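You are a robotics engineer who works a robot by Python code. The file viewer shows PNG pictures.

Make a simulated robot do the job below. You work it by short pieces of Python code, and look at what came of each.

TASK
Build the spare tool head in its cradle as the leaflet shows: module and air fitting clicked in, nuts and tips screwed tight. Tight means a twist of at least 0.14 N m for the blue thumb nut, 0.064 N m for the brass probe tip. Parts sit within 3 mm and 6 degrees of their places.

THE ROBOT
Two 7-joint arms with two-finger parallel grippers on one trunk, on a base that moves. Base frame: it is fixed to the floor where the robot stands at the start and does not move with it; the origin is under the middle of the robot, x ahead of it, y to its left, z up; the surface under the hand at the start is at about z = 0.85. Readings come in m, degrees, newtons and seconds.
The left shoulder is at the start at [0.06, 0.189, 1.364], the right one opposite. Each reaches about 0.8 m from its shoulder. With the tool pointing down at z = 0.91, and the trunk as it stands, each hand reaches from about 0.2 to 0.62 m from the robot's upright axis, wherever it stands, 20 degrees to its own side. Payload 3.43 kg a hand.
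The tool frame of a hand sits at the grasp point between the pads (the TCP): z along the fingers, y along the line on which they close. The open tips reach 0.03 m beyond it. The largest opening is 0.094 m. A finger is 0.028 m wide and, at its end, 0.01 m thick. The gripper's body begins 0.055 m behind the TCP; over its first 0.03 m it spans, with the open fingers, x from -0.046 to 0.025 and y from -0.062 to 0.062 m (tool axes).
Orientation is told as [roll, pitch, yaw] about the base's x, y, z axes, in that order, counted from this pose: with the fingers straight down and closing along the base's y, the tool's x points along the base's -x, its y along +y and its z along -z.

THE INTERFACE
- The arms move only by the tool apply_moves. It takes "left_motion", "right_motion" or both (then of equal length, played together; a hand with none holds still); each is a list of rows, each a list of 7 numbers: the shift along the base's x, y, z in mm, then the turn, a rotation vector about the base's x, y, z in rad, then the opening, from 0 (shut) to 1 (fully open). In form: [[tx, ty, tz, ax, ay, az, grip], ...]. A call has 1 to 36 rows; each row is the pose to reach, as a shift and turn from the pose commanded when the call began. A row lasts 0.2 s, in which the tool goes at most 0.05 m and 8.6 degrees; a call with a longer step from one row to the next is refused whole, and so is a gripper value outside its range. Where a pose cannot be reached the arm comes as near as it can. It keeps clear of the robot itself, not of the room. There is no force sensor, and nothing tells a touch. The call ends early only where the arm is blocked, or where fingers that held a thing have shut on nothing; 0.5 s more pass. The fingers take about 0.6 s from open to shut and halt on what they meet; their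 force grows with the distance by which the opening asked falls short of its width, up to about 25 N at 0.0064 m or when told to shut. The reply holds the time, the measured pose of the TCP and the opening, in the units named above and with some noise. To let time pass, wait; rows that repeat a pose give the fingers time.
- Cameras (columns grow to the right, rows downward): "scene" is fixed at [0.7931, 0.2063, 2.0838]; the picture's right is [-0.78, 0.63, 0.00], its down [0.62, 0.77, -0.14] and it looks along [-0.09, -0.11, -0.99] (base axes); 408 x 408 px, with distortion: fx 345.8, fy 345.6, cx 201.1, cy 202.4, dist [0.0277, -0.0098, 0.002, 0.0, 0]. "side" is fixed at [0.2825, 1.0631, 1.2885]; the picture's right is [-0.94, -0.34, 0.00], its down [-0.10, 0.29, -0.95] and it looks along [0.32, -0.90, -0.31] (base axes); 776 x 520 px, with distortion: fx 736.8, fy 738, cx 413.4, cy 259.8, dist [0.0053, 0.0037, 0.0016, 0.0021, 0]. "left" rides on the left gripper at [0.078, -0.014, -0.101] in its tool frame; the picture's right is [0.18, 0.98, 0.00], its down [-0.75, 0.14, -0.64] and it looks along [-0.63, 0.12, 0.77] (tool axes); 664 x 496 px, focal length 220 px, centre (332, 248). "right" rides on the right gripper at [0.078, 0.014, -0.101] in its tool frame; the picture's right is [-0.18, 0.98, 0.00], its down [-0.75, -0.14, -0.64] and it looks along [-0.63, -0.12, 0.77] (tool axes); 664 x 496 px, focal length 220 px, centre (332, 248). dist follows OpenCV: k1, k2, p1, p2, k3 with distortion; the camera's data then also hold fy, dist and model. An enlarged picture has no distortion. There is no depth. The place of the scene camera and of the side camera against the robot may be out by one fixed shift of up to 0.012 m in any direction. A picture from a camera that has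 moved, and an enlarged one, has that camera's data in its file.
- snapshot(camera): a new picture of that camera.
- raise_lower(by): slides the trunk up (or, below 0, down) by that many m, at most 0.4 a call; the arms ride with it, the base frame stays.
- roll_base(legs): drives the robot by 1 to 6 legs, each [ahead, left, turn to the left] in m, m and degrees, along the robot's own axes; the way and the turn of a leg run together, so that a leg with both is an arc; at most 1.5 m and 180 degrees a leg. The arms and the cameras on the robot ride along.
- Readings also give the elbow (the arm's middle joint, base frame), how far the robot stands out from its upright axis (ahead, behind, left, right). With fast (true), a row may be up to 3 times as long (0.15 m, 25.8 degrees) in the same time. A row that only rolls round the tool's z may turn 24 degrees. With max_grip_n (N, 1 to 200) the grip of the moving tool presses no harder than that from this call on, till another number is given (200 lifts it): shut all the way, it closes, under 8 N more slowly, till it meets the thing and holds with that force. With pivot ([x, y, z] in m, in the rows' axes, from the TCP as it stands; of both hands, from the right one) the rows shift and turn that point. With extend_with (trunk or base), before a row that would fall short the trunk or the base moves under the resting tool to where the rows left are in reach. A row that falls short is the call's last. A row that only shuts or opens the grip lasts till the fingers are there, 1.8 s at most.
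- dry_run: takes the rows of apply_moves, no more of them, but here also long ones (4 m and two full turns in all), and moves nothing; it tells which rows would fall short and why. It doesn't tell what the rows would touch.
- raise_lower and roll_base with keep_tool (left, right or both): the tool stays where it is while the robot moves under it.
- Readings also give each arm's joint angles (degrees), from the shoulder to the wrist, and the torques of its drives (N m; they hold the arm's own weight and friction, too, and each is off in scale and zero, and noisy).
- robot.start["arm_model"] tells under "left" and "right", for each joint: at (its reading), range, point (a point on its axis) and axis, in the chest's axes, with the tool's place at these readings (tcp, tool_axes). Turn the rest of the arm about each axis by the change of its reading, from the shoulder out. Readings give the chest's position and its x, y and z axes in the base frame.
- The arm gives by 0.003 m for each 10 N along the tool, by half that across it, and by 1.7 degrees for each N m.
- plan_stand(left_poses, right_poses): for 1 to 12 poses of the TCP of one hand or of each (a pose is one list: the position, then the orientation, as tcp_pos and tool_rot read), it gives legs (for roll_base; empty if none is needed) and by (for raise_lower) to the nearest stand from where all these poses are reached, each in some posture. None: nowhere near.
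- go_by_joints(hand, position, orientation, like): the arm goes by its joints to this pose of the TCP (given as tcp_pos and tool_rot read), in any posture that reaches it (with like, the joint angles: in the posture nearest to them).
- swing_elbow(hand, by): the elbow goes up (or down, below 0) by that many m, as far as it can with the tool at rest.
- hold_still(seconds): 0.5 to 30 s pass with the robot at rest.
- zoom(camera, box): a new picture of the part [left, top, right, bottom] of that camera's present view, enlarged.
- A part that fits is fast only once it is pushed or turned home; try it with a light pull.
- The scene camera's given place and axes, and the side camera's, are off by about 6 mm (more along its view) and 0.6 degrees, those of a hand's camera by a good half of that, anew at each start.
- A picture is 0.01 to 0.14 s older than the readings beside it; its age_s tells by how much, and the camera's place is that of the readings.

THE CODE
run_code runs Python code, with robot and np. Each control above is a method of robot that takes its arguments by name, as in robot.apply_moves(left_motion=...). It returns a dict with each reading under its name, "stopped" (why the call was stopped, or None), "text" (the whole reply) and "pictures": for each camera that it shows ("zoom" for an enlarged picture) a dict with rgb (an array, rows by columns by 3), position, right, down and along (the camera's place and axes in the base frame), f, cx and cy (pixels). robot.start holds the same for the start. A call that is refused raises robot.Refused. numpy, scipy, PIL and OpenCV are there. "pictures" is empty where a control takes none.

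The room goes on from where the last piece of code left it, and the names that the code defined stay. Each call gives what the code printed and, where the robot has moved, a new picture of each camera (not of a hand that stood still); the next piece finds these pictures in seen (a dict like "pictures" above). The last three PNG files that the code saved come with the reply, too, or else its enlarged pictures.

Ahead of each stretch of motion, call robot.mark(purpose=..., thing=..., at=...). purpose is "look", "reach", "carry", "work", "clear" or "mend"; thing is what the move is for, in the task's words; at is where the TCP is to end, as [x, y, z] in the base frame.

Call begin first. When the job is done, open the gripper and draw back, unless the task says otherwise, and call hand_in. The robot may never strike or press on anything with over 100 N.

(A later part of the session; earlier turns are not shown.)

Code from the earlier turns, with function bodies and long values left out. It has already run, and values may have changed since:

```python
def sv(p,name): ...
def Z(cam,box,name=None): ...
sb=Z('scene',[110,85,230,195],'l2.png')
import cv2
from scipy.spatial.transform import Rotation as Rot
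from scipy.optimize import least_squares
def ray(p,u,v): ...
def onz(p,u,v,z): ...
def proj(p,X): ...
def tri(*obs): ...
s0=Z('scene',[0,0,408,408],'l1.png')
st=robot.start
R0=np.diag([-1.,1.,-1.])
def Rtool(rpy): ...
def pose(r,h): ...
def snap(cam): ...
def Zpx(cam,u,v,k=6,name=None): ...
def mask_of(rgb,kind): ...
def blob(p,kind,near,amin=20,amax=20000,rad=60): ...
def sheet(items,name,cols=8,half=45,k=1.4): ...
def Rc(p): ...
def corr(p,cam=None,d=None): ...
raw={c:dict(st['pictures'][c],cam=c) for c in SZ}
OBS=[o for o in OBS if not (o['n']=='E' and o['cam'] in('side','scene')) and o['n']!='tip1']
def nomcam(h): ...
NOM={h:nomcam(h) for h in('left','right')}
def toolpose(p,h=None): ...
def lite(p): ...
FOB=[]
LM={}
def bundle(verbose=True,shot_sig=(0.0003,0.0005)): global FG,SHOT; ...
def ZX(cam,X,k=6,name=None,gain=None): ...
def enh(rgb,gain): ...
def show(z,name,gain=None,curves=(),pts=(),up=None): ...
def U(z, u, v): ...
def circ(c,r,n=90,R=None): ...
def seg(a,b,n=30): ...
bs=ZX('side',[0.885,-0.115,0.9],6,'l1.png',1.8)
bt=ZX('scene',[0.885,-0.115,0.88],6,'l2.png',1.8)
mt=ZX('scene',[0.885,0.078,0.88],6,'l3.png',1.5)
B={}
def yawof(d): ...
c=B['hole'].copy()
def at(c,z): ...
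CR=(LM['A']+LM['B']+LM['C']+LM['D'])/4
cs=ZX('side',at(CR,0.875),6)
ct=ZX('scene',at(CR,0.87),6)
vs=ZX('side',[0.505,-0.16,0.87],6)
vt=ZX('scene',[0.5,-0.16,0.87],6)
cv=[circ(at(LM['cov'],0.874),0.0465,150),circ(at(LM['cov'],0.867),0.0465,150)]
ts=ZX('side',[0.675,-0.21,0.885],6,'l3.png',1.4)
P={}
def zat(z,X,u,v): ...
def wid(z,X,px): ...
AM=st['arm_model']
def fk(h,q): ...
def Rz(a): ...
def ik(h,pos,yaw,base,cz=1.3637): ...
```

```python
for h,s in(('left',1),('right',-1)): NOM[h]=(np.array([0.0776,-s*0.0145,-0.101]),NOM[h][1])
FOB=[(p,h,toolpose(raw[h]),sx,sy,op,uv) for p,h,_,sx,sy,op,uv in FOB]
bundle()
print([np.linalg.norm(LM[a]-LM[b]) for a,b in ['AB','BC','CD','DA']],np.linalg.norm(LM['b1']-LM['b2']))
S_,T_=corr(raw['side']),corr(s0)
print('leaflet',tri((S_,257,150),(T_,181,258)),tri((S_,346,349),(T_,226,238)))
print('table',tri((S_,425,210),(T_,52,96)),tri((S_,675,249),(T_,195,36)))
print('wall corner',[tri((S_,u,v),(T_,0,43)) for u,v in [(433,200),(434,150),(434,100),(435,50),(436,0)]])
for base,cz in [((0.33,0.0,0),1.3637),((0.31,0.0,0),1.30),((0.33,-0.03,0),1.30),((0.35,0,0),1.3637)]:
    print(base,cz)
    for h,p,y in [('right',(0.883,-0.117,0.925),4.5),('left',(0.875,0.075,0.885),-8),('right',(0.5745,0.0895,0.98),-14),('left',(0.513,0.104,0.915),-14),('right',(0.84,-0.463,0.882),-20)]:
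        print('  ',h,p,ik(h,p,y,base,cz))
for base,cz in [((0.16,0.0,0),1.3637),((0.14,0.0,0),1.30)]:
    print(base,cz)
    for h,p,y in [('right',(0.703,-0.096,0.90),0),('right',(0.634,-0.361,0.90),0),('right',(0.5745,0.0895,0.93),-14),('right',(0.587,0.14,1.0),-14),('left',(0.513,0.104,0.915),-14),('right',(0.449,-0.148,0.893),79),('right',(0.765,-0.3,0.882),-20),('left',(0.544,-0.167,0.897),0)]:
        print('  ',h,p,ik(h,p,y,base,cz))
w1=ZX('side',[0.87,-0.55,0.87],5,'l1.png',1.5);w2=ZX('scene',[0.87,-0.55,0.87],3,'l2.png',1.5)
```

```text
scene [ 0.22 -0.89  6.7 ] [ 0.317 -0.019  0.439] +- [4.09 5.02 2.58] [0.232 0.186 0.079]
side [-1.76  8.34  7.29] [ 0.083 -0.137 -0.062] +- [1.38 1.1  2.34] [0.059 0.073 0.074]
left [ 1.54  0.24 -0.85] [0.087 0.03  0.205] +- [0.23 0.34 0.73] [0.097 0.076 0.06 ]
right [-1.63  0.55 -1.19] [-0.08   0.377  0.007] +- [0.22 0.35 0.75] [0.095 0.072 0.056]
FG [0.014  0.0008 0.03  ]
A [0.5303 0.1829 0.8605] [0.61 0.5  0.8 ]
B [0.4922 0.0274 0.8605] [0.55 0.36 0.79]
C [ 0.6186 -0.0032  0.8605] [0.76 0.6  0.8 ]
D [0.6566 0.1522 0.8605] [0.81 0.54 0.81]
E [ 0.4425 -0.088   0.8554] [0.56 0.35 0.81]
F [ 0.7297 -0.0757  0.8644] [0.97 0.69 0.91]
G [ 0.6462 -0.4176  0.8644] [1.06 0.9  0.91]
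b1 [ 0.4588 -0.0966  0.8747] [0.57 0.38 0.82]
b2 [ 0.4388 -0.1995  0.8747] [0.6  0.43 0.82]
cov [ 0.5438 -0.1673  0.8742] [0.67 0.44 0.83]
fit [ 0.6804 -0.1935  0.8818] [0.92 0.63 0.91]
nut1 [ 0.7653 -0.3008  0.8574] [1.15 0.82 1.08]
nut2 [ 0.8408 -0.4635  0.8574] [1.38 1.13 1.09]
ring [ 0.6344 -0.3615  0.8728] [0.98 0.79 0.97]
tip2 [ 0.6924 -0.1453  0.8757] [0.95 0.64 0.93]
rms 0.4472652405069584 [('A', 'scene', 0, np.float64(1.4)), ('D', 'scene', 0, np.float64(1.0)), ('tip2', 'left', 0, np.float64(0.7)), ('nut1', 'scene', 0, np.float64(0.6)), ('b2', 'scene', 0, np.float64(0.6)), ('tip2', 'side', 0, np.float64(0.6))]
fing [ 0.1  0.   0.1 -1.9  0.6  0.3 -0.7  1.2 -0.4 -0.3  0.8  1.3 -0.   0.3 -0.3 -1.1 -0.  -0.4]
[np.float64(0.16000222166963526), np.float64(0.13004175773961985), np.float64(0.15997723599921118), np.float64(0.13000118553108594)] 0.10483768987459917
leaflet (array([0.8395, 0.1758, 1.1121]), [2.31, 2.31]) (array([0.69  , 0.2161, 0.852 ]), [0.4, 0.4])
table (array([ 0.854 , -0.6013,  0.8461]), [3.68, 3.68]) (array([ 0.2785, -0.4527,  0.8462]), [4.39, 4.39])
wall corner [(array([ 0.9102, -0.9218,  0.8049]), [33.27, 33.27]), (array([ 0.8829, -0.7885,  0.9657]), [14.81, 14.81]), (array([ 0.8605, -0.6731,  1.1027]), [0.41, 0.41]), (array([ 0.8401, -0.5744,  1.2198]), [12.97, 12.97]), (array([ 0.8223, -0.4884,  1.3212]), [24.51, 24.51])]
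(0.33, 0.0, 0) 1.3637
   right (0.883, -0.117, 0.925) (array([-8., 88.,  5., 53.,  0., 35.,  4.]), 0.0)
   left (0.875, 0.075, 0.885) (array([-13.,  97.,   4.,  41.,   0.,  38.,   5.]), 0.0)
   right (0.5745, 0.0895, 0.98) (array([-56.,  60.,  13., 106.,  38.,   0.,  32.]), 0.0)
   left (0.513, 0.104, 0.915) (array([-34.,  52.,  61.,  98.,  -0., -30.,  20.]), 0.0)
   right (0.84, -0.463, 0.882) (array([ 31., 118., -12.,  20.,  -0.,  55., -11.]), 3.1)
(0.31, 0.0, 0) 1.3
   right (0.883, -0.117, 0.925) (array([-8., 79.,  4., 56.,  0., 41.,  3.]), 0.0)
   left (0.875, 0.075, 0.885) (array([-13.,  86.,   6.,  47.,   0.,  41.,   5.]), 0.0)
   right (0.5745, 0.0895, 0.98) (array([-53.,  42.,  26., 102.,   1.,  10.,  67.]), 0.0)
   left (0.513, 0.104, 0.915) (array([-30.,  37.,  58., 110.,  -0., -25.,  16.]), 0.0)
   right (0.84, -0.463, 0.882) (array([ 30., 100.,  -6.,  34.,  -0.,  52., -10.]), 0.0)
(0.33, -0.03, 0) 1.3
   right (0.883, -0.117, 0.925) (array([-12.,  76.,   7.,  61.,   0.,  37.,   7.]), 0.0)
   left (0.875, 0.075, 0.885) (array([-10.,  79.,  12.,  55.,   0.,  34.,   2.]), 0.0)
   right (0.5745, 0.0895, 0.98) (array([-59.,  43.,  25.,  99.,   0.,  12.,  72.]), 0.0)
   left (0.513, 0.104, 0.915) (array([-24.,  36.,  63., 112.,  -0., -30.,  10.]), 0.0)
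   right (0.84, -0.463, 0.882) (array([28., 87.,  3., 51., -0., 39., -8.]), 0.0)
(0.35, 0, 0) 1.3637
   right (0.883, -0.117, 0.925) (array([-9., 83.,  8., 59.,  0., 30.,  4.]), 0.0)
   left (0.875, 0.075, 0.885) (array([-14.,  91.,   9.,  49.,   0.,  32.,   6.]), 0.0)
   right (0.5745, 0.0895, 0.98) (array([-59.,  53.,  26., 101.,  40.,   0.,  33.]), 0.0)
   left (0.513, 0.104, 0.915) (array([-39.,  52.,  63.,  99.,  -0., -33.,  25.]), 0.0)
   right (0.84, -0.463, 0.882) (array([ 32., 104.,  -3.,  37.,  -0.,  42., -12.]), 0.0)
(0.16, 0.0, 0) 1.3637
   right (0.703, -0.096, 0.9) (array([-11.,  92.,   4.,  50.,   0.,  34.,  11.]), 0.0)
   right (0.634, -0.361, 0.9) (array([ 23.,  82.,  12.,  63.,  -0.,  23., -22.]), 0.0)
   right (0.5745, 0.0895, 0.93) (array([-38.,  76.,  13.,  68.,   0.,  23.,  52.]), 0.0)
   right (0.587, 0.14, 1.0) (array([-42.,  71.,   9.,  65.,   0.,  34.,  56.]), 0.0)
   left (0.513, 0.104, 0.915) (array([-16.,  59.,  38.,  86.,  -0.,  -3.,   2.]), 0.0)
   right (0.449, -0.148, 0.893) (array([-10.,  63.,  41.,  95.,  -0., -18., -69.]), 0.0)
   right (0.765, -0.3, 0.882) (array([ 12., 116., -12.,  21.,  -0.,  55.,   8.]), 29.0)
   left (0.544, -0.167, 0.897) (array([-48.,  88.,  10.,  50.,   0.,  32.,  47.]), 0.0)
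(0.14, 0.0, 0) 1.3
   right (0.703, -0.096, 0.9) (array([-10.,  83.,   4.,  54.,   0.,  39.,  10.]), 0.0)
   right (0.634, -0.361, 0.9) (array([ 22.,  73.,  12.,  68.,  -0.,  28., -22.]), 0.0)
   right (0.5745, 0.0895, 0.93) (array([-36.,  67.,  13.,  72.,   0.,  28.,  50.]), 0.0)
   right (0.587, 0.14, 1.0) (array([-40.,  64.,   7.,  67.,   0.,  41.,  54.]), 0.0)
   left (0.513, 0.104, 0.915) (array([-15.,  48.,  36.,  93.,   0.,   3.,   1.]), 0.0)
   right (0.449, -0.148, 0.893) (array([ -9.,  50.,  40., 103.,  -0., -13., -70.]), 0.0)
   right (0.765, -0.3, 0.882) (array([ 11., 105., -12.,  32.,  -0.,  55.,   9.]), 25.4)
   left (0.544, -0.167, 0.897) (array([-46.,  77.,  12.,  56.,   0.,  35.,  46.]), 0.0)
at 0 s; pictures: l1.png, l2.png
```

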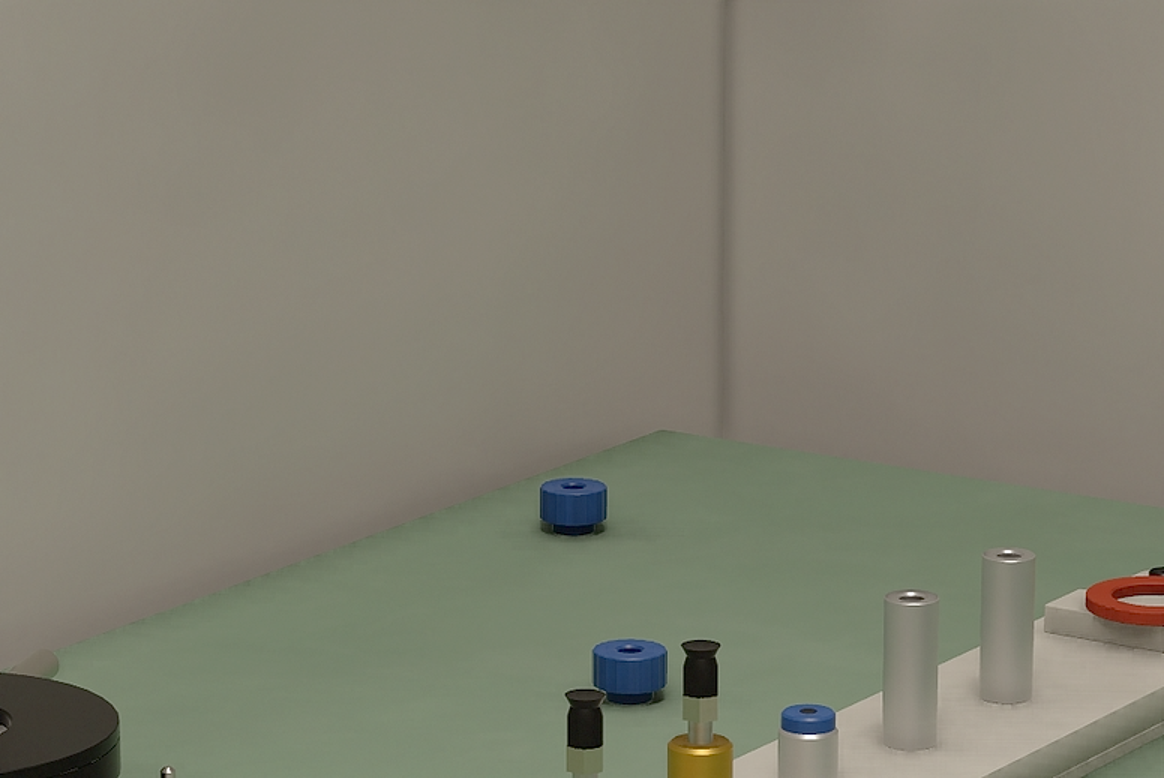

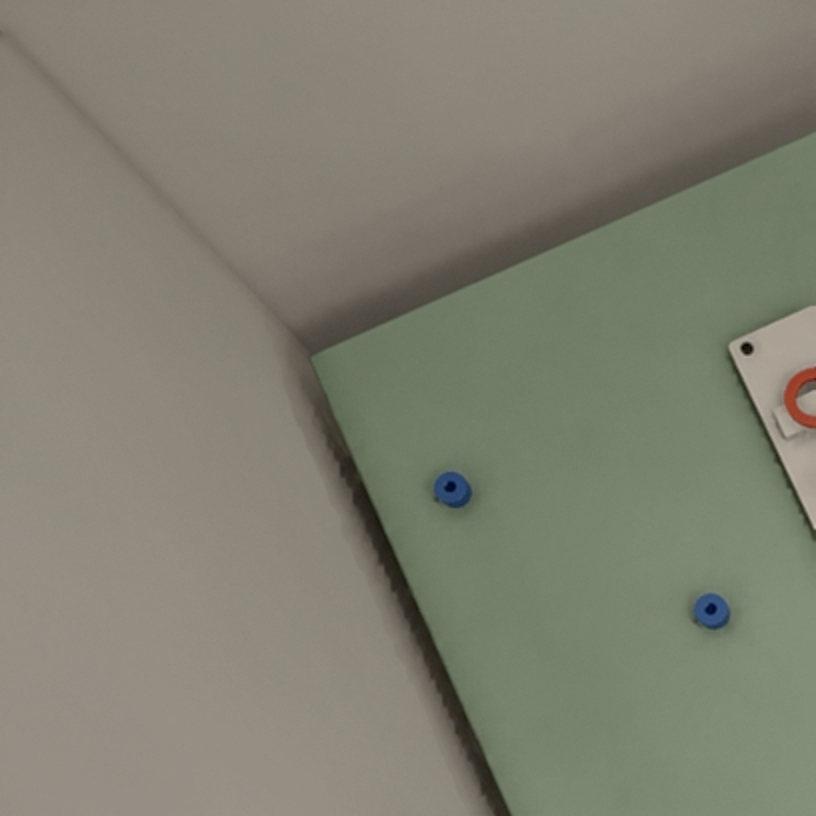

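```python
LOG=[];CMD={};GR={'left':1.0,'right':1.0};CUR={}
SHOTN=[0]
def rpy(R): return Rot.from_matrix(R@R0.T).as_euler('xyz',degrees=True)
def after(r,hands=('left','right'),quiet=False):
    SHOTN[0]+=1;e={k:v for k,v in r.items() if k!='pictures'}
    for h in('left','right'):
        p=dict(snap(h),cam=h);raw[h]=p;CUR[h]=toolpose(p);e[h+'_cam']=CUR[h];e[h+'_cmd']=CMD.get(h)
    LOG.append(e)
    if r['stopped']: print('STOPPED',r['stopped'])
    if not quiet:
        for h in hands:
            print(h,'t',r['time_s'],'read',r[h+'_tcp_pos'],r[h+'_tool_rot'],'cam',CUR[h][0],rpy(CUR[h][1]).round(2),'cmd',CMD[h][0] if h in CMD else None,'w',r[h+'_grip_width'])
            print('   q',r[h+'_joint angles'],'tq',r[h+'_joint torques'],'chest',r['chest position'])
    return r
robot.mark(purpose='reach',thing='tool head body',at=[0.883,-0.117,0.93])
r=after(robot.roll_base(legs=[[0.34,-0.06,0]]))
print(r['text'])
```

```text
left t 3.0 read [0.7823, 0.0955, 1.1194] [0.0, 0.2, 0.1] cam [0.7818 0.0959 1.1175] [-0.01  0.2   0.11] cmd None w 0.0944
   q [-5.1, 32.6, 25.0, 96.7, 0.0, 25.7, 5.1] tq [-0.58, -12.79, -7.31, -2.98, 0.04, -0.09, 0.03] chest [0.3375, -0.0584, 1.364]
right t 3.0 read [0.6835, -0.2841, 1.1391] [0.0, 0.1, 0.1] cam [ 0.6841 -0.2828  1.1392] [0.1  0.18 0.09] cmd None w 0.0939
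   q [7.1, 19.2, 26.5, 120.6, 0.0, 13.7, -7.1] tq [0.67, -9.28, -7.05, -1.03, 0.03, -0.06, -0.07] chest [0.3375, -0.0584, 1.364]
time_s: 3.0
left_tcp_pos: [0.7823, 0.0955, 1.1194]
left_tool_rot: [0.0, 0.2, 0.1]
left_grip_width: 0.0944
left_joint angles: [-5.1, 32.6, 25.0, 96.7, 0.0, 25.7, 5.1]
left_joint torques: [-0.58, -12.79, -7.31, -2.98, 0.04, -0.09, 0.03]
left_elbow: [0.6294, 0.1088, 1.5532]
right_tcp_pos: [0.6835, -0.2841, 1.1391]
right_tool_rot: [0.0, 0.1, 0.1]
right_grip_width: 0.0939
right_joint angles: [7.1, 19.2, 26.5, 120.6, 0.0, 13.7, -7.1]
right_joint torques: [0.67, -9.28, -7.05, -1.03, 0.03, -0.06, -0.07]
right_elbow: [0.5817, -0.2722, 1.6004]
trunk travel left (down, up): [-0.936, 0.054]
robot x, y, heading: [0.3346, -0.0618, 0.2]
stands out: [0.494, 0.25, 0.26, 0.287]
chest position: [0.3375, -0.0584, 1.364]
chest axes: [[1.0, 0.0016, -0.0022], [-0.0016, 1.0, 0.0003], [0.0022, -0.0003, 1.0]]
at 3 s; pictures: scene, right, left, side
```

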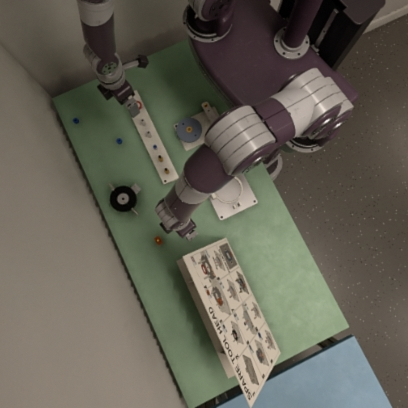

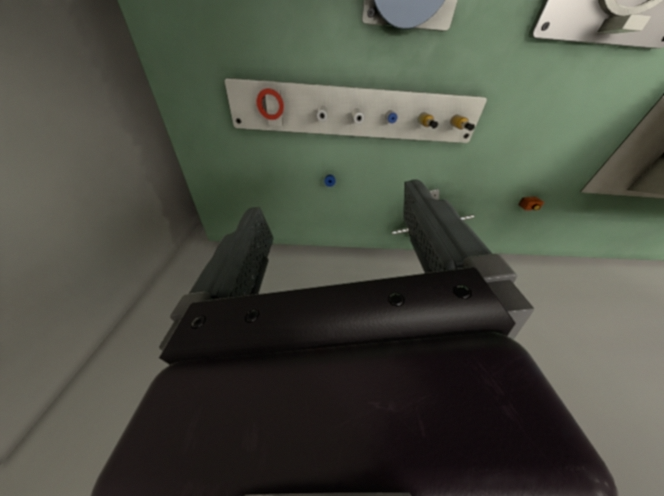

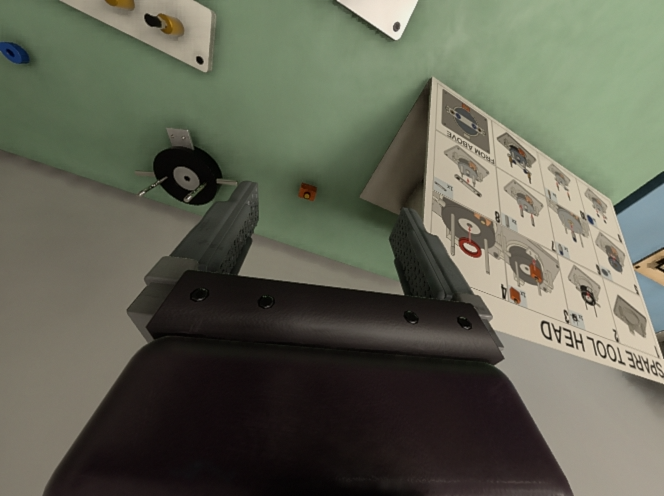

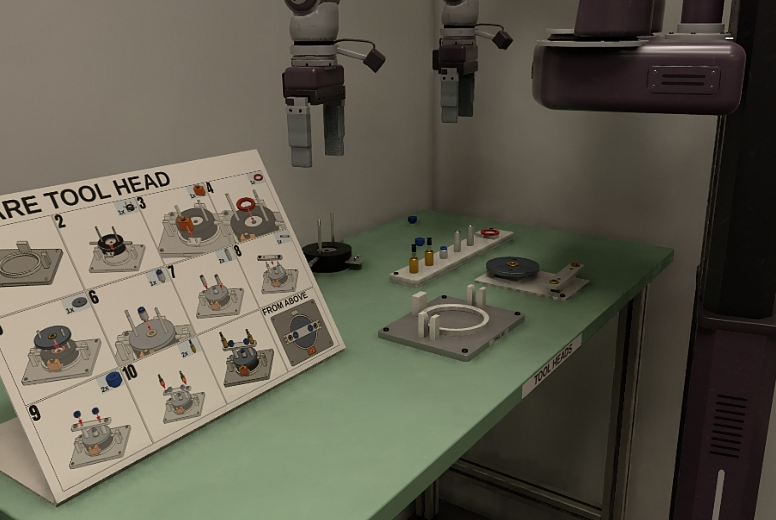

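```python
GEO={n:('dark',0.004,0.003) for n in 'ABCDEFG'}
GEO.update(cov=('brass',0.0104,0.0015),b1=('brass',0.008,0.003),b2=('brass',0.008,0.003),ring=('red',0.019,0.004),fit=('blue',0.0068,0.0045),nut1=('blue',0.0101,0.0105),nut2=('blue',0.0101,0.0105))
def cylhull(c,X,r,h,R=None):
    ax=np.array([0,0,1.]) if R is None else R[:,2]
    q=proj(c,np.vstack([circ(X+ax*h/2,r,48,R),circ(X-ax*h/2,r,48,R)])).astype(np.float32);H=cv2.convexHull(q);M=cv2.moments(H)
    return np.array([M['m10'],M['m01']])/M['m00'],M['m00'],H
def darkblob(z,q,area):
    g=cv2.GaussianBlur(np.asarray(z['rgb']).astype(np.float32).max(-1),(0,0),0.7);r=int(np.sqrt(area)*1.1)+6
    u,v=int(q[0]),int(q[1]);w=g[max(v-r,0):v+r,max(u-r,0):u+r]
    if w.size==0: return None
    th=0.55*np.percentile(w,4)+0.45*np.percentile(w,55)
    cs,_=cv2.findContours((g<th).astype(np.uint8),cv2.RETR_LIST,cv2.CHAIN_APPROX_NONE);best=None
    for c in cs:
        h=cv2.convexHull(c);M=cv2.moments(h)
        if not 0.5*area<M['m00']<1.5*area: continue
        p=np.array([M['m10'],M['m01']])/M['m00'];d=np.linalg.norm(p-q)
        if d<50 and (best is None or d<best[0]): best=(d,p,h)
    return best
def observe(h,names=None,items=None,add=True):
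    c=corr(raw[h]);out=[]
    for n in names or GEO:
        kind,r,hh=GEO[n];X=LM[n]
        if (X-c['position'])@c['along']<0.03: continue
        u,v=proj(c,X)
        if not(4<u<660 and 4<v<310): continue
        ext=np.ptp(cylhull(c,X,r,hh)[2].reshape(-1,2),axis=0).max()
        z=Zpx(h,u,v,min(6,400/(ext+14)));cz=corr(z);q,area,_=cylhull(cz,X,r,hh)
        b=darkblob(z,q,area) if kind=='dark' else blob(z,kind,q,0.5*area,1.5*area,50)
        if b is None: continue
        ratio=cv2.contourArea(b[2])/area;H=b[2].reshape(-1,2)
        ok=0.84<ratio<1.15 and H.min()>0 and H[:,0].max()<z['rgb'].shape[1]-1 and H[:,1].max()<z['rgb'].shape[0]-1
        if items is not None: items.append((f'{n} {h} {ratio:.2f}'+('' if ok else ' X'),z,b[1],b[2]))
        if ok: out.append(dict(n=n,cam=h,p=lite(z),uv=b[1]-(q-proj(cz,X)),shot=SHOTN[0],sig=0.7+0.006*np.sqrt(area)))
    if add: OBS.extend(out)
    return out
items=[]
for h in('left','right'): observe(h,items=items)
sheet(items,'l1.png',half=60,k=1.1)
bundle(shot_sig=(0.0006,0.001));print(SHOT)
ml=ZX('left',[0.879,0.075,0.865],6,'l2.png',1.5);mr=ZX('right',[0.879,0.075,0.865],6,'l3.png',1.5)
```

```text
scene [-0.62  0.31  8.43] [0.403 0.015 0.485] +- [3.79 4.56 2.13] [0.21  0.173 0.071]
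side [-2.3   8.53  8.85] [ 0.106 -0.09  -0.045] +- [1.3  1.08 1.96] [0.054 0.065 0.068]
left [ 1.56  0.26 -0.83] [0.091 0.017 0.241] +- [0.26 0.34 0.74] [0.098 0.084 0.063]
right [-1.55  0.65 -1.06] [-0.036  0.345  0.014] +- [0.26 0.35 0.75] [0.098 0.083 0.06 ]
FG [0.014  0.0008 0.03  ]
A [0.5303 0.1824 0.8607] [0.51 0.55 0.75]
B [0.4922 0.0271 0.8607] [0.47 0.43 0.74]
C [ 0.6184 -0.0037  0.8607] [0.57 0.55 0.75]
D [0.6564 0.1516 0.8607] [0.59 0.54 0.75]
E [ 0.4424 -0.0882  0.8557] [0.51 0.43 0.79]
F [ 0.7292 -0.0761  0.8647] [0.65 0.53 0.81]
G [ 0.6453 -0.4177  0.8647] [0.76 0.73 0.81]
b1 [ 0.4586 -0.0967  0.875 ] [0.5  0.43 0.76]
b2 [ 0.4386 -0.1996  0.875 ] [0.54 0.47 0.76]
cov [ 0.5435 -0.1674  0.8745] [0.54 0.45 0.78]
fit [ 0.6798 -0.1935  0.8823] [0.63 0.5  0.81]
nut1 [ 0.7646 -0.3007  0.858 ] [0.8  0.65 0.94]
nut2 [ 0.8398 -0.4632  0.858 ] [0.98 0.96 0.95]
ring [ 0.6338 -0.3615  0.8731] [0.72 0.65 0.88]
tip2 [ 0.6919 -0.1455  0.8761] [0.7  0.6  0.85]
rms 0.4627713782874102 [('A', 'scene', 0, np.float64(1.4)), ('D', 'scene', 0, np.float64(1.0)), ('nut1', 'right', 1, np.float64(0.9)), ('G', 'scene', 0, np.float64(0.9)), ('nut1', 'scene', 0, np.float64(0.8)), ('tip2', 'left', 0, np.float64(0.8))]
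fing [ 0.   0.2  0.2 -1.8  0.4  0.1 -0.7  1.  -0.4 -0.2  0.7  1.5 -0.   0.2 -0.2 -1.1 -0.1 -0.4]
{('left', 0): array([-0.0003,  0.0001,  0.0001,  0.0001, -0.0003, -0.0004]), ('left', 1): array([ 0.0003,  0.0004, -0.0002, -0.0002,  0.0004,  0.    ]), ('right', 0): array([-0.0001,  0.    , -0.0002, -0.0001,  0.0001,  0.0006]), ('right', 1): array([-0.0001, -0.0002,  0.0001,  0.0002,  0.0001, -0.    ])}
at 3 s; pictures: l1.png, l2.png, l3.png
```

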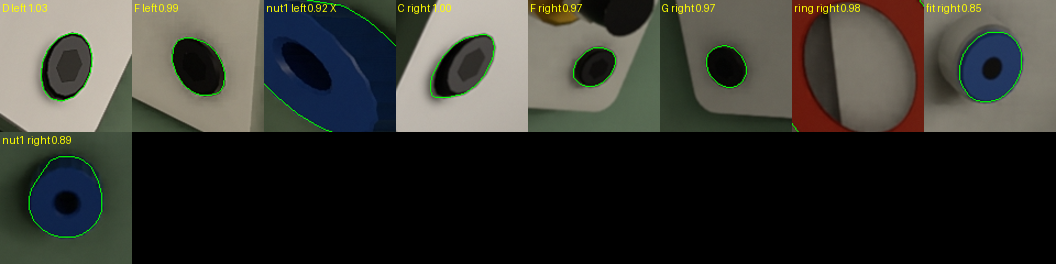

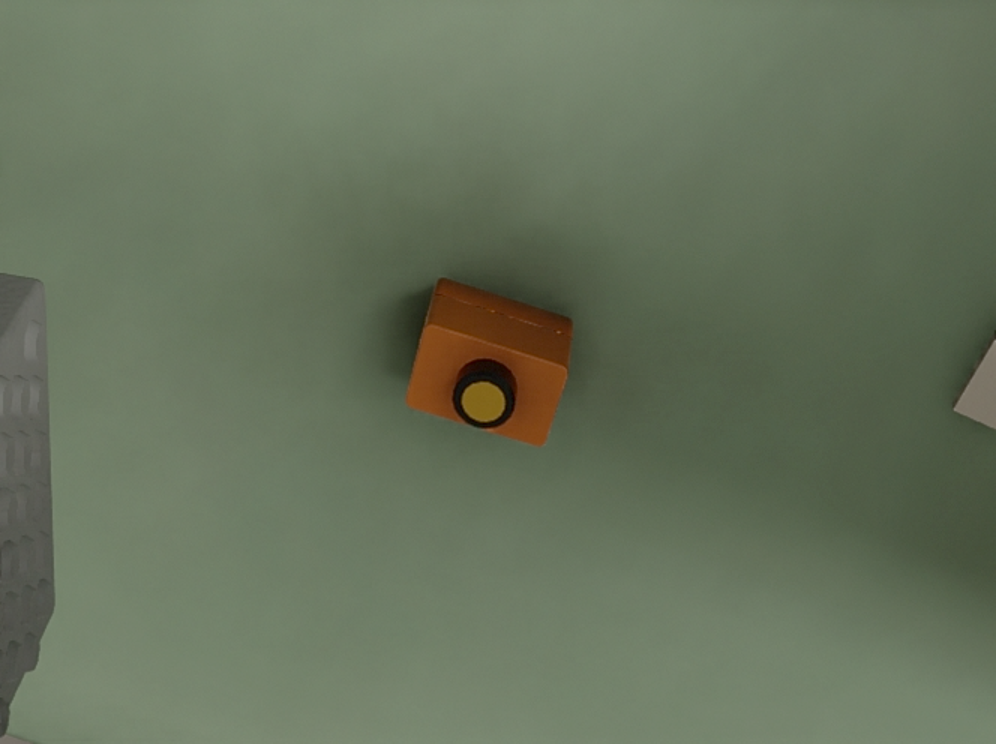

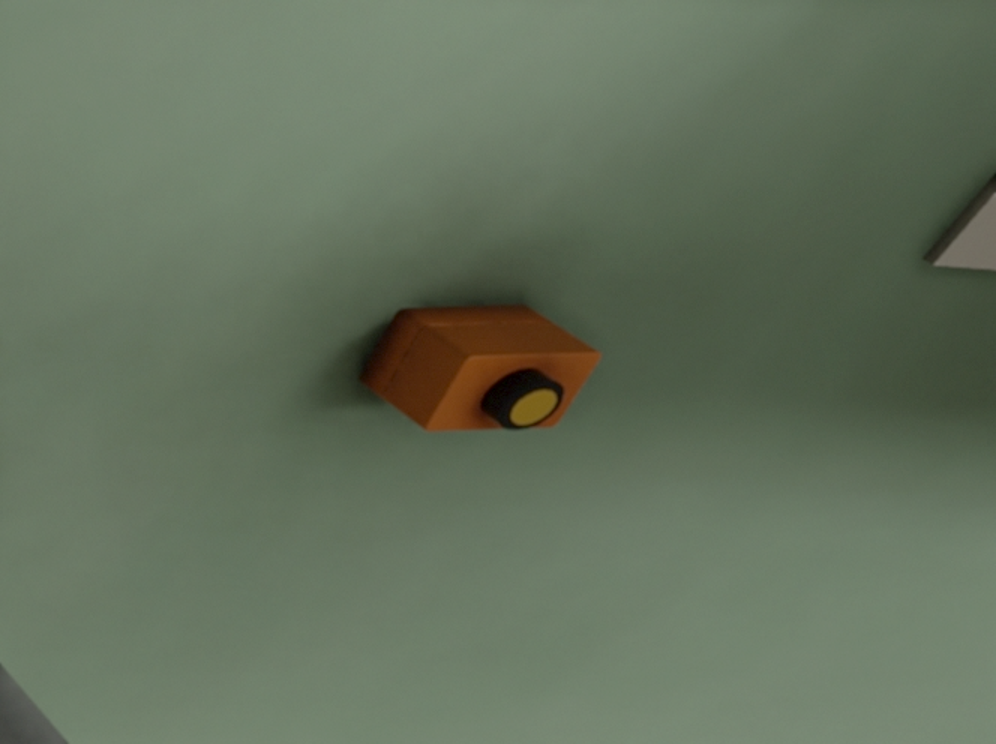

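```python
print(tri(U(ml,483.5,401),U(mr,534,407),U(mt,418,389)))
Mc=[tri(U(ml,*a),U(mr,*b))[0] for a,b in [((427,323),(469,356)),((569,367),(603,351)),((406,403),(426,430)),((544,447),(553,427))]]
print(np.array(Mc),np.mean(Mc,0),yawof(Mc[1]-Mc[0]+Mc[3]-Mc[2]),np.linalg.norm(Mc[1]-Mc[0]),np.linalg.norm(Mc[2]-Mc[0]))
print(tri(U(ml,440,277),U(mr,400,309)))
def Rg(yaw): return Rz(yaw)@R0
def smooth_path(pts,rad=0.06):
    pts=[np.asarray(p,float) for p in pts];out=[pts[0]]
    for i in range(1,len(pts)-1):
        a,b,c=pts[i-1:i+2];la,lc=np.linalg.norm(a-b),np.linalg.norm(c-b)
        ra=min(rad,la*(0.5 if i>1 else 0.6));rc=min(rad,lc*(0.5 if i<len(pts)-2 else 0.6))
        p0=b+(a-b)/la*ra;p2=b+(c-b)/lc*rc
        out+= [(1-t)**2*p0+2*t*(1-t)*b+t*t*p2 for t in np.linspace(0,1,15)]
    out.append(pts[-1]);out=np.array(out);s=np.r_[0,np.cumsum(np.linalg.norm(np.diff(out,axis=0),axis=1))]
    return out,s
def ease(n):
    t=(np.arange(n)+0.5)/n;v=np.minimum(1,np.minimum(t,1-t)/0.3+0.1);return np.cumsum(v)/v.sum()
def plan(h,pts,R=None,grip=None,n=None,step=0.04,rwin=(0,1),gwin=(0,0.8),rad=0.06):
    p0,R_0=CMD[h];R=R_0 if R is None else (Rg(R) if np.isscalar(R) else R);g0=GR[h];g1=g0 if grip is None else grip
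    path,s=smooth_path([p0]+list(pts),rad);rv=Rot.from_matrix(R@R_0.T).as_rotvec()
    if n is None: n=int(max(2,np.ceil(s[-1]/step*1.35),np.ceil(np.degrees(np.linalg.norm(rv))/(rwin[1]-rwin[0])/7.5*1.35)))
    rows=[]
    for e in ease(n):
        p=np.array([np.interp(e*s[-1],s,path[:,k]) for k in range(3)])
        fr=np.clip((e-rwin[0])/(rwin[1]-rwin[0]),0,1);fg=np.clip((e-gwin[0])/(gwin[1]-gwin[0]),0,1)
        rows.append([*((p-p0)*1000),*(rv*fr),g0+(g1-g0)*fg])
    return [[float(x) for x in r] for r in rows]
def run(quiet=False,**kw):
    hands=[h for h in('left','right') if h in kw];args={(k+'_motion' if k in hands else k):v for k,v in kw.items()}
    r=robot.apply_moves(**args)
    for h in hands:
        l=np.array(kw[h][-1]);CMD[h]=(CMD[h][0]+l[:3]/1000,Rot.from_rotvec(l[3:6]).as_matrix()@CMD[h][1]);GR[h]=l[6]
    extra=[l for l in r['text'].split('\n') if not any(l.startswith(k) for k in st)]
    if extra: print(extra)
    return after(r,hands,quiet)
def dry(**kw): print(robot.dry_run(**{k+'_motion':v for k,v in kw.items()})['text'])
for h in('left','right'): CMD[h]=((CUR[h][0]+np.array(r[h+'_tcp_pos']))/2,Rg(0.1))
BODY=np.array([0.8828,-0.1172]);MOD=np.mean(Mc,0)
rr=plan('right',[at(BODY,1.05)+[-0.02,-0.015,0],at(BODY,0.985)],R=4.4,n=13)
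ll=plan('left',[at(MOD,1.0)+[-0.012,0,0],at(MOD,0.925)+[-0.003,0,0]],R=-8,grip=0.55,n=13)
dry(left=ll,right=rr)
```

```text
(array([0.8793, 0.0737, 0.8779]), [0.61, 0.38, 0.35])
[[0.8681 0.0611 0.8723]
 [0.8721 0.0883 0.872 ]
 [0.8851 0.0586 0.8725]
 [0.8899 0.0858 0.8716]] [0.8788 0.0735 0.8721] -9.280022994325787 0.027521871877473864 0.017180276533587967
(array([0.8684, 0.0613, 0.8507]), [0.34, 0.34])
every row is in reach
at 3 s; pictures: scene, side
```

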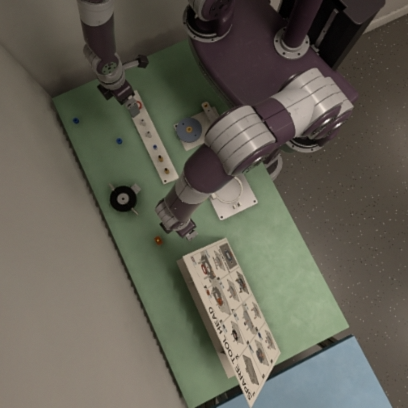

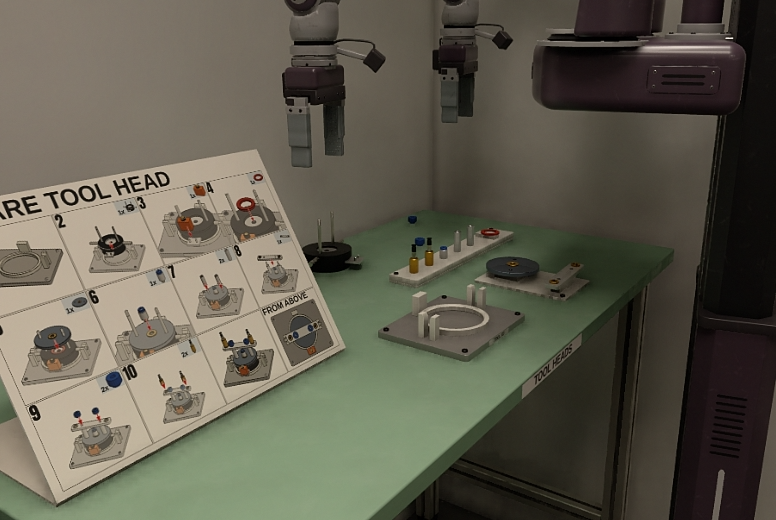

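```python
ll=plan('left',[at(MOD,1.0)+[-0.012,0,0],at(MOD,0.925)+[-0.003,0.0005,0]],R=-9,grip=0.55,n=13)
robot.mark(purpose='reach',thing='tool head body and module',at=[0.883,-0.117,0.922])
r=run(left=ll,right=rr)
items=[]
for h in('left','right'): observe(h,items=items)
print([i[0] for i in items])
ml=ZX('left',at(MOD,0.875),4,'l2.png',1.5);br=ZX('right',at(BODY,0.91),3,'l3.png',1.5)
```

```text
["left joints allow a turn about the tool's z of: [170.0, -170.0]", "right joints allow a turn about the tool's z of: [160.0, -180.0]"]
left t 6.7 read [0.875, 0.0728, 0.9273] [0.2, 0.2, -9.0] cam [0.8749 0.0743 0.9261] [ 0.24  0.25 -8.97] cmd [0.8758 0.074  0.925 ] w 0.051
   q [-6.9, 79.2, 15.5, 53.9, -0.5, 31.4, -1.7] tq [-0.37, -16.27, -8.16, -3.59, 0.03, 0.05, 0.0] chest [0.3387, -0.0594, 1.3646]
right t 6.7 read [0.8816, -0.1168, 0.9865] [-0.2, 0.0, 4.2] cam [ 0.8808 -0.1148  0.9848] [-0.16  0.17  4.25] cmd [ 0.8828 -0.1172  0.985 ] w 0.0939
   q [-15.3, 73.1, 11.1, 59.9, -0.3, 35.9, 11.4] tq [0.44, -15.65, -10.26, -3.02, -0.01, 0.07, -0.06] chest [0.3387, -0.0594, 1.3646]
['nut1 right 0.92']
at 7 s; pictures: scene, right, left, side, l2.png, l3.png
```

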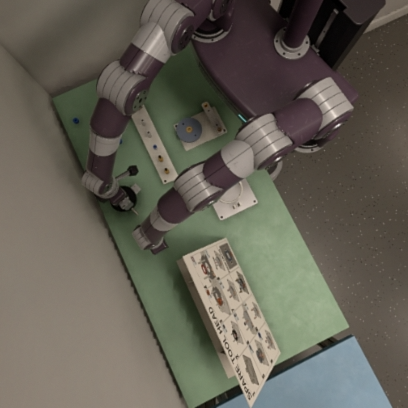

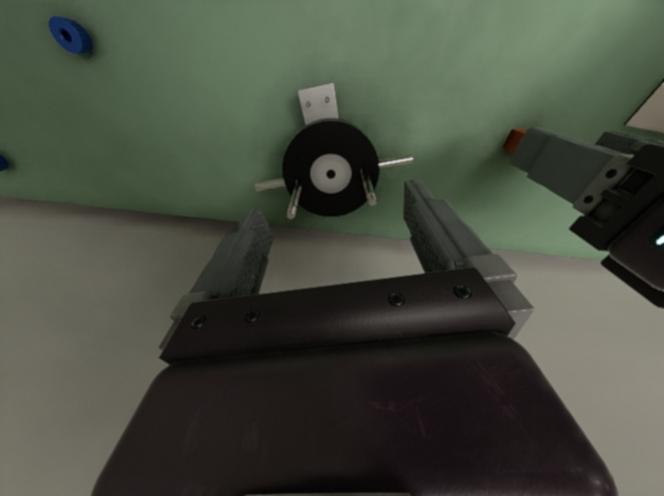

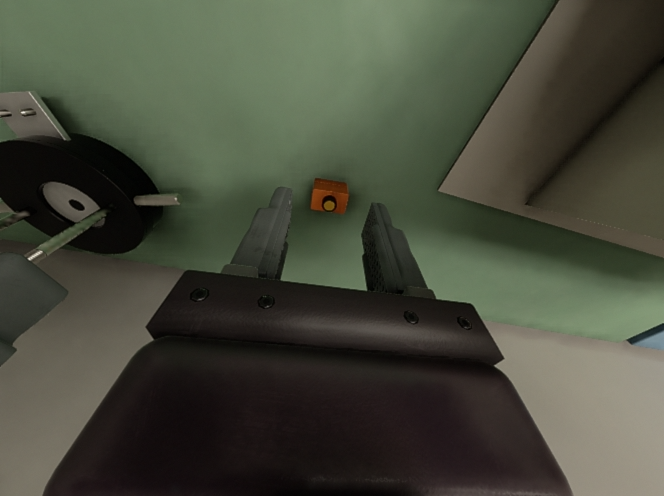

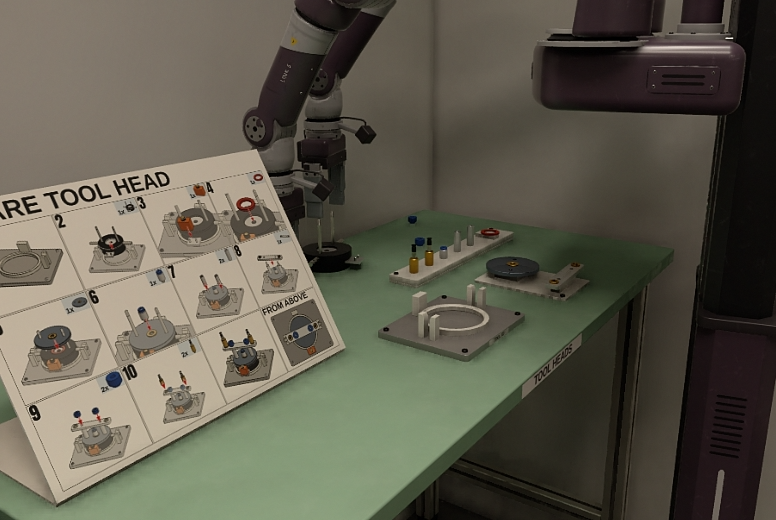

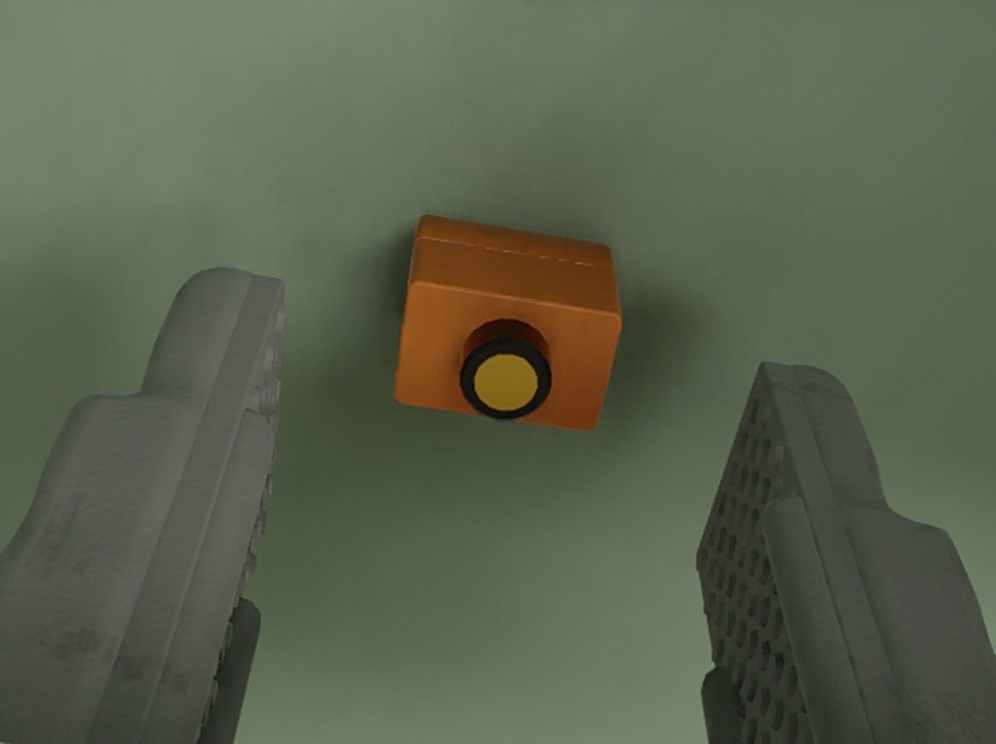

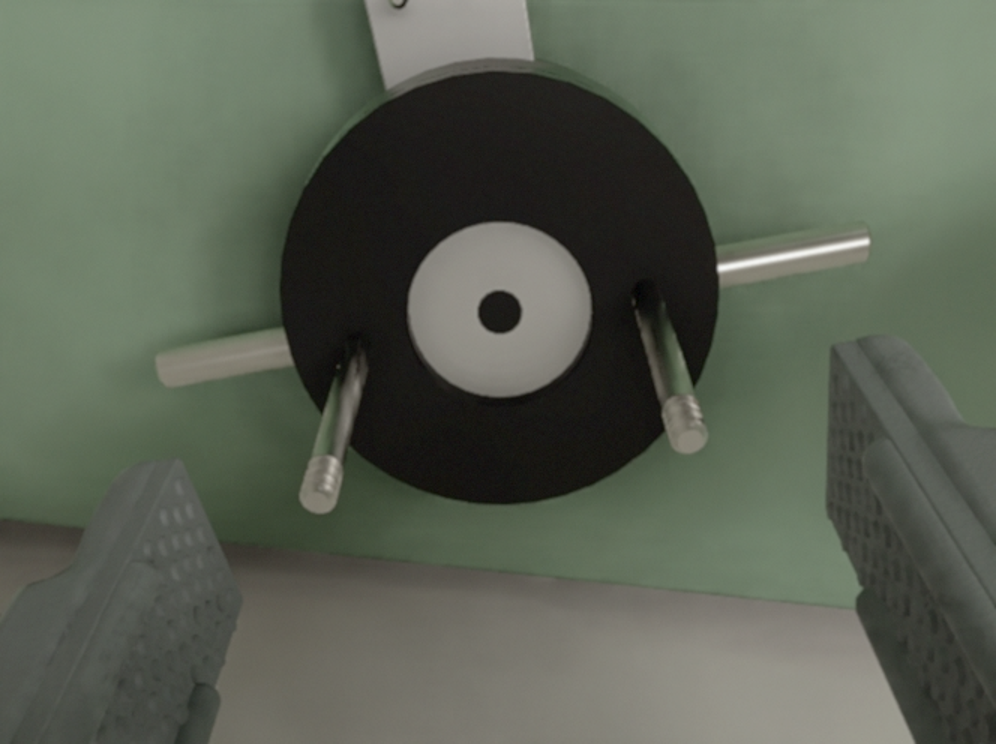

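```python
a,b=onz(*U(br,689,439),0.946),onz(*U(br,318,499),0.946);hc=onz(*U(br,499.5,311),0.8783)
print(a,b,(a+b)/2,np.linalg.norm(a-b),yawof(a-b),hc,CUR['right'][0])
k=onz(*U(ml,506,381.5),0.878);m=[onz(*U(ml,u,v),0.872) for u,v in [(409,280),(623,314),(393,402),(597,433)]]
print(k,np.mean(m,0),yawof(m[1]-m[0]+m[3]-m[2]),np.linalg.norm(m[1]-m[0]),np.linalg.norm(m[2]-m[0]),CUR['left'][0],zat(ml,m[0],421,212))
```

```text
[ 0.8806 -0.0863  0.946 ] [ 0.885  -0.1472  0.946 ] [ 0.8828 -0.1167  0.946 ] 0.06102642751062373 4.158348157432721 [ 0.8831 -0.117   0.8783] [ 0.8808 -0.1148  0.9848]
[0.8785 0.0744 0.878 ] [0.8786 0.0744 0.872 ] -8.483506608399452 0.027529615889516457 0.017619463500169488 [0.8749 0.0743 0.9261] 0.85
at 7 s; pictures: none, as the robot has not moved
```

```python
def rel(h,d): return CMD[h][0]+np.array(d,float)/1000
def griprow(g): return [[0,0,0,0,0,0,float(g)]]
def hold(rows,g=None,k=1): return rows+[rows[-1][:6]+[rows[-1][6] if g is None else float(g)]]*k
rr=hold(plan('right',[rel('right',[3,-2,-20]),rel('right',[3,-2,-63.5])],R=4.4,grip=0.87,n=5),0)
ll=hold(plan('left',[rel('left',[0.9,0.6,-15]),rel('left',[0.9,0.6,-43])],R=-8.6,grip=0.45,n=5),0)
r=run(left=ll,right=rr)
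ml=ZX('left',at(MOD,0.868),4,'l2.png',1.5);br=ZX('right',at(BODY,0.90),2,'l3.png',1.5)
```

```text
["left joints allow a turn about the tool's z of: [170.0, -170.0]", "right joints allow a turn about the tool's z of: [160.0, -180.0]"]
left t 8.8 read [0.8751, 0.0737, 0.8827] [-0.1, 0.1, -8.6] cam [0.875  0.0746 0.8821] [-0.12  0.21 -8.56] cmd [0.8767 0.0746 0.882 ] w 0.0269
   q [-6.6, 89.4, 12.6, 45.5, 0.2, 32.5, -2.1] tq [-0.27, -16.26, -8.04, -3.98, 0.03, 0.03, 0.03] chest [0.3387, -0.0593, 1.3646]
right t 8.8 read [0.8862, -0.1195, 0.9229] [0.0, 0.2, 4.1] cam [ 0.8841 -0.1195  0.922 ] [0.03 0.29 4.21] cmd [ 0.8858 -0.1192  0.9215] w 0.0675
   q [-14.7, 86.9, 8.1, 48.0, 0.1, 37.1, 10.6] tq [0.39, -16.5, -9.68, -2.75, -0.22, -0.15, 0.06] chest [0.3387, -0.0593, 1.3646]
at 9 s; pictures: scene, right, left, side, l2.png, l3.png
```

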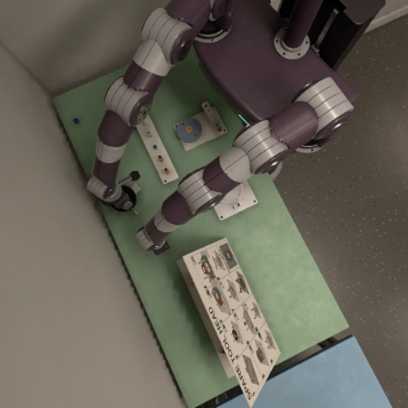

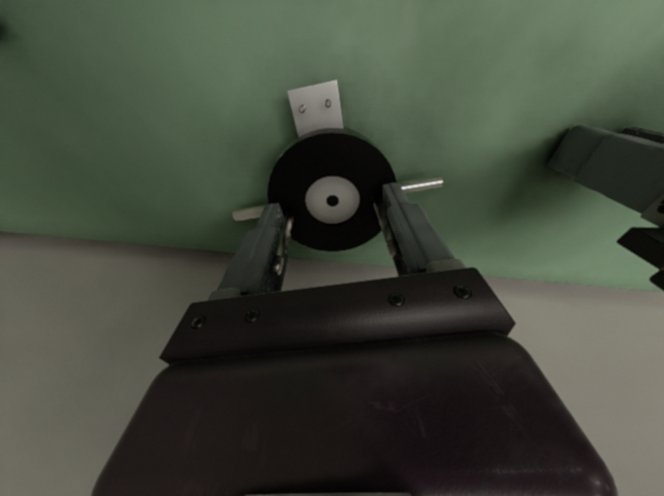

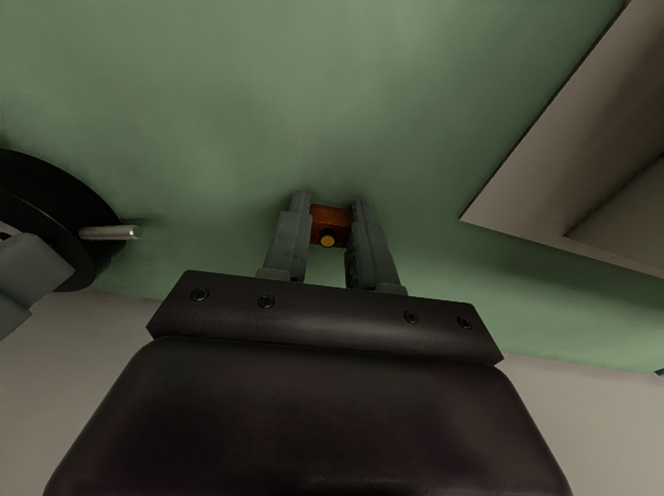

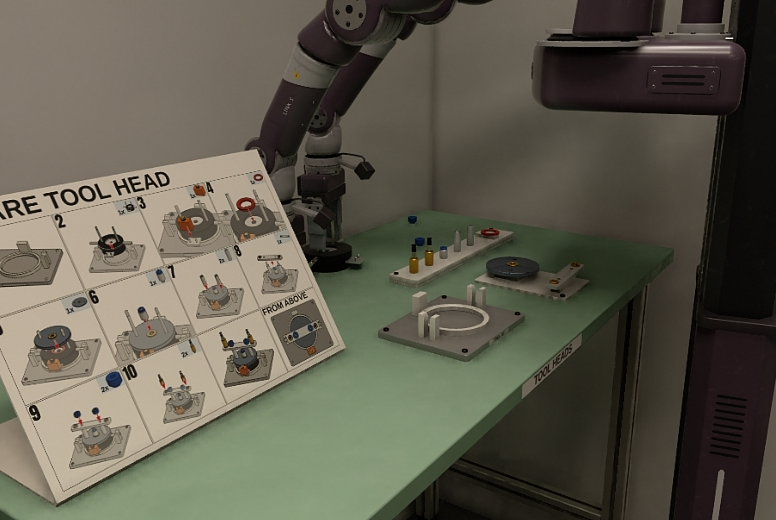

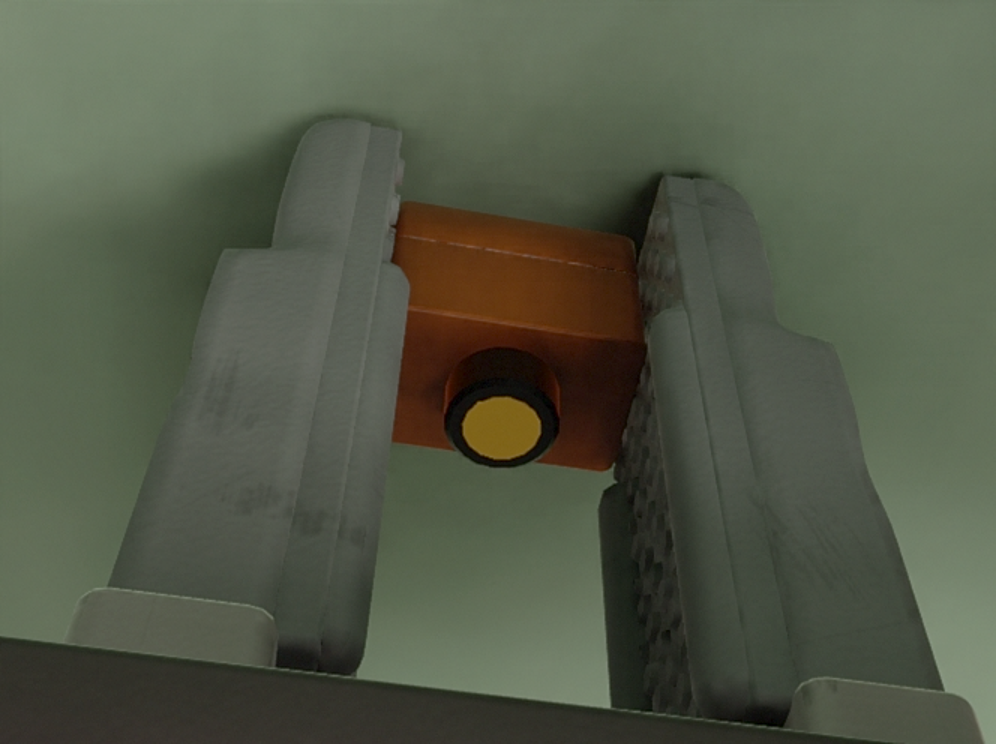

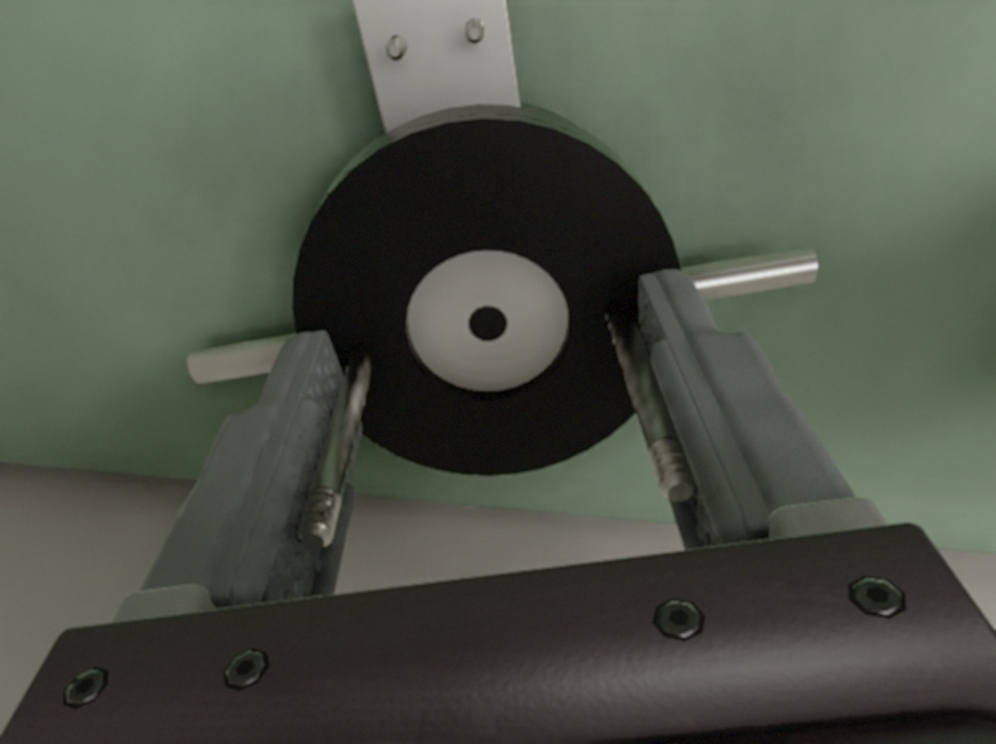

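```python
def intool(h,X,z=None):
    t,R=CUR[h] if z is None else toolpose(z);return (np.asarray(X)-t)@R
print('module knob in tool',intool('left',onz(*U(ml,501.5,427),0.878)),'body hole',intool('right',onz(*U(br,488,323),0.8783)))
robot.mark(purpose='carry',thing='tool head body',at=[0.5745,0.0895,0.935])
rr=plan('right',[rel('right',[0,1,70]),rel('right',[-35,1,97])],n=7)
ll=plan('left',[rel('left',[0,0,90]),rel('left',[-80,0,135])],n=7)
r=run(left=ll,right=rr)
bs=ZX('side',CUR['right'][0]-[0,0,0.04],5,'l1.png',1.6)
```

```text
module knob in tool [-0.0039 -0.0003  0.0041] body hole [0.002  0.0001 0.0437]
["left joints allow a turn about the tool's z of: [170.0, -170.0]", "right joints allow a turn about the tool's z of: [160.0, -180.0]"]
left t 10.7 read [0.796, 0.0764, 1.0171] [-0.1, 0.2, -8.6] cam [0.7964 0.0776 1.016 ] [-0.16  0.33 -8.54] cmd [0.7967 0.0746 1.017 ] w 0.0269
   q [-7.6, 48.9, 28.6, 83.7, 0.3, 18.9, -1.2] tq [0.12, -13.75, -7.46, -2.76, 0.04, 0.03, -0.03] chest [0.3391, -0.0595, 1.3645]
right t 10.7 read [0.8485, -0.1205, 1.0202] [0.0, 0.4, 4.2] cam [ 0.8497 -0.1204  1.02  ] [-0.    0.37  4.26] cmd [ 0.8508 -0.1182  1.0185] w 0.0675
   q [-15.8, 61.0, 16.4, 71.8, 0.1, 31.0, 11.6] tq [0.35, -17.83, -11.36, -3.11, 0.0, -0.02, -0.03] chest [0.3391, -0.0595, 1.3645]
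at 11 s; pictures: scene, right, left, side, l1.png
```

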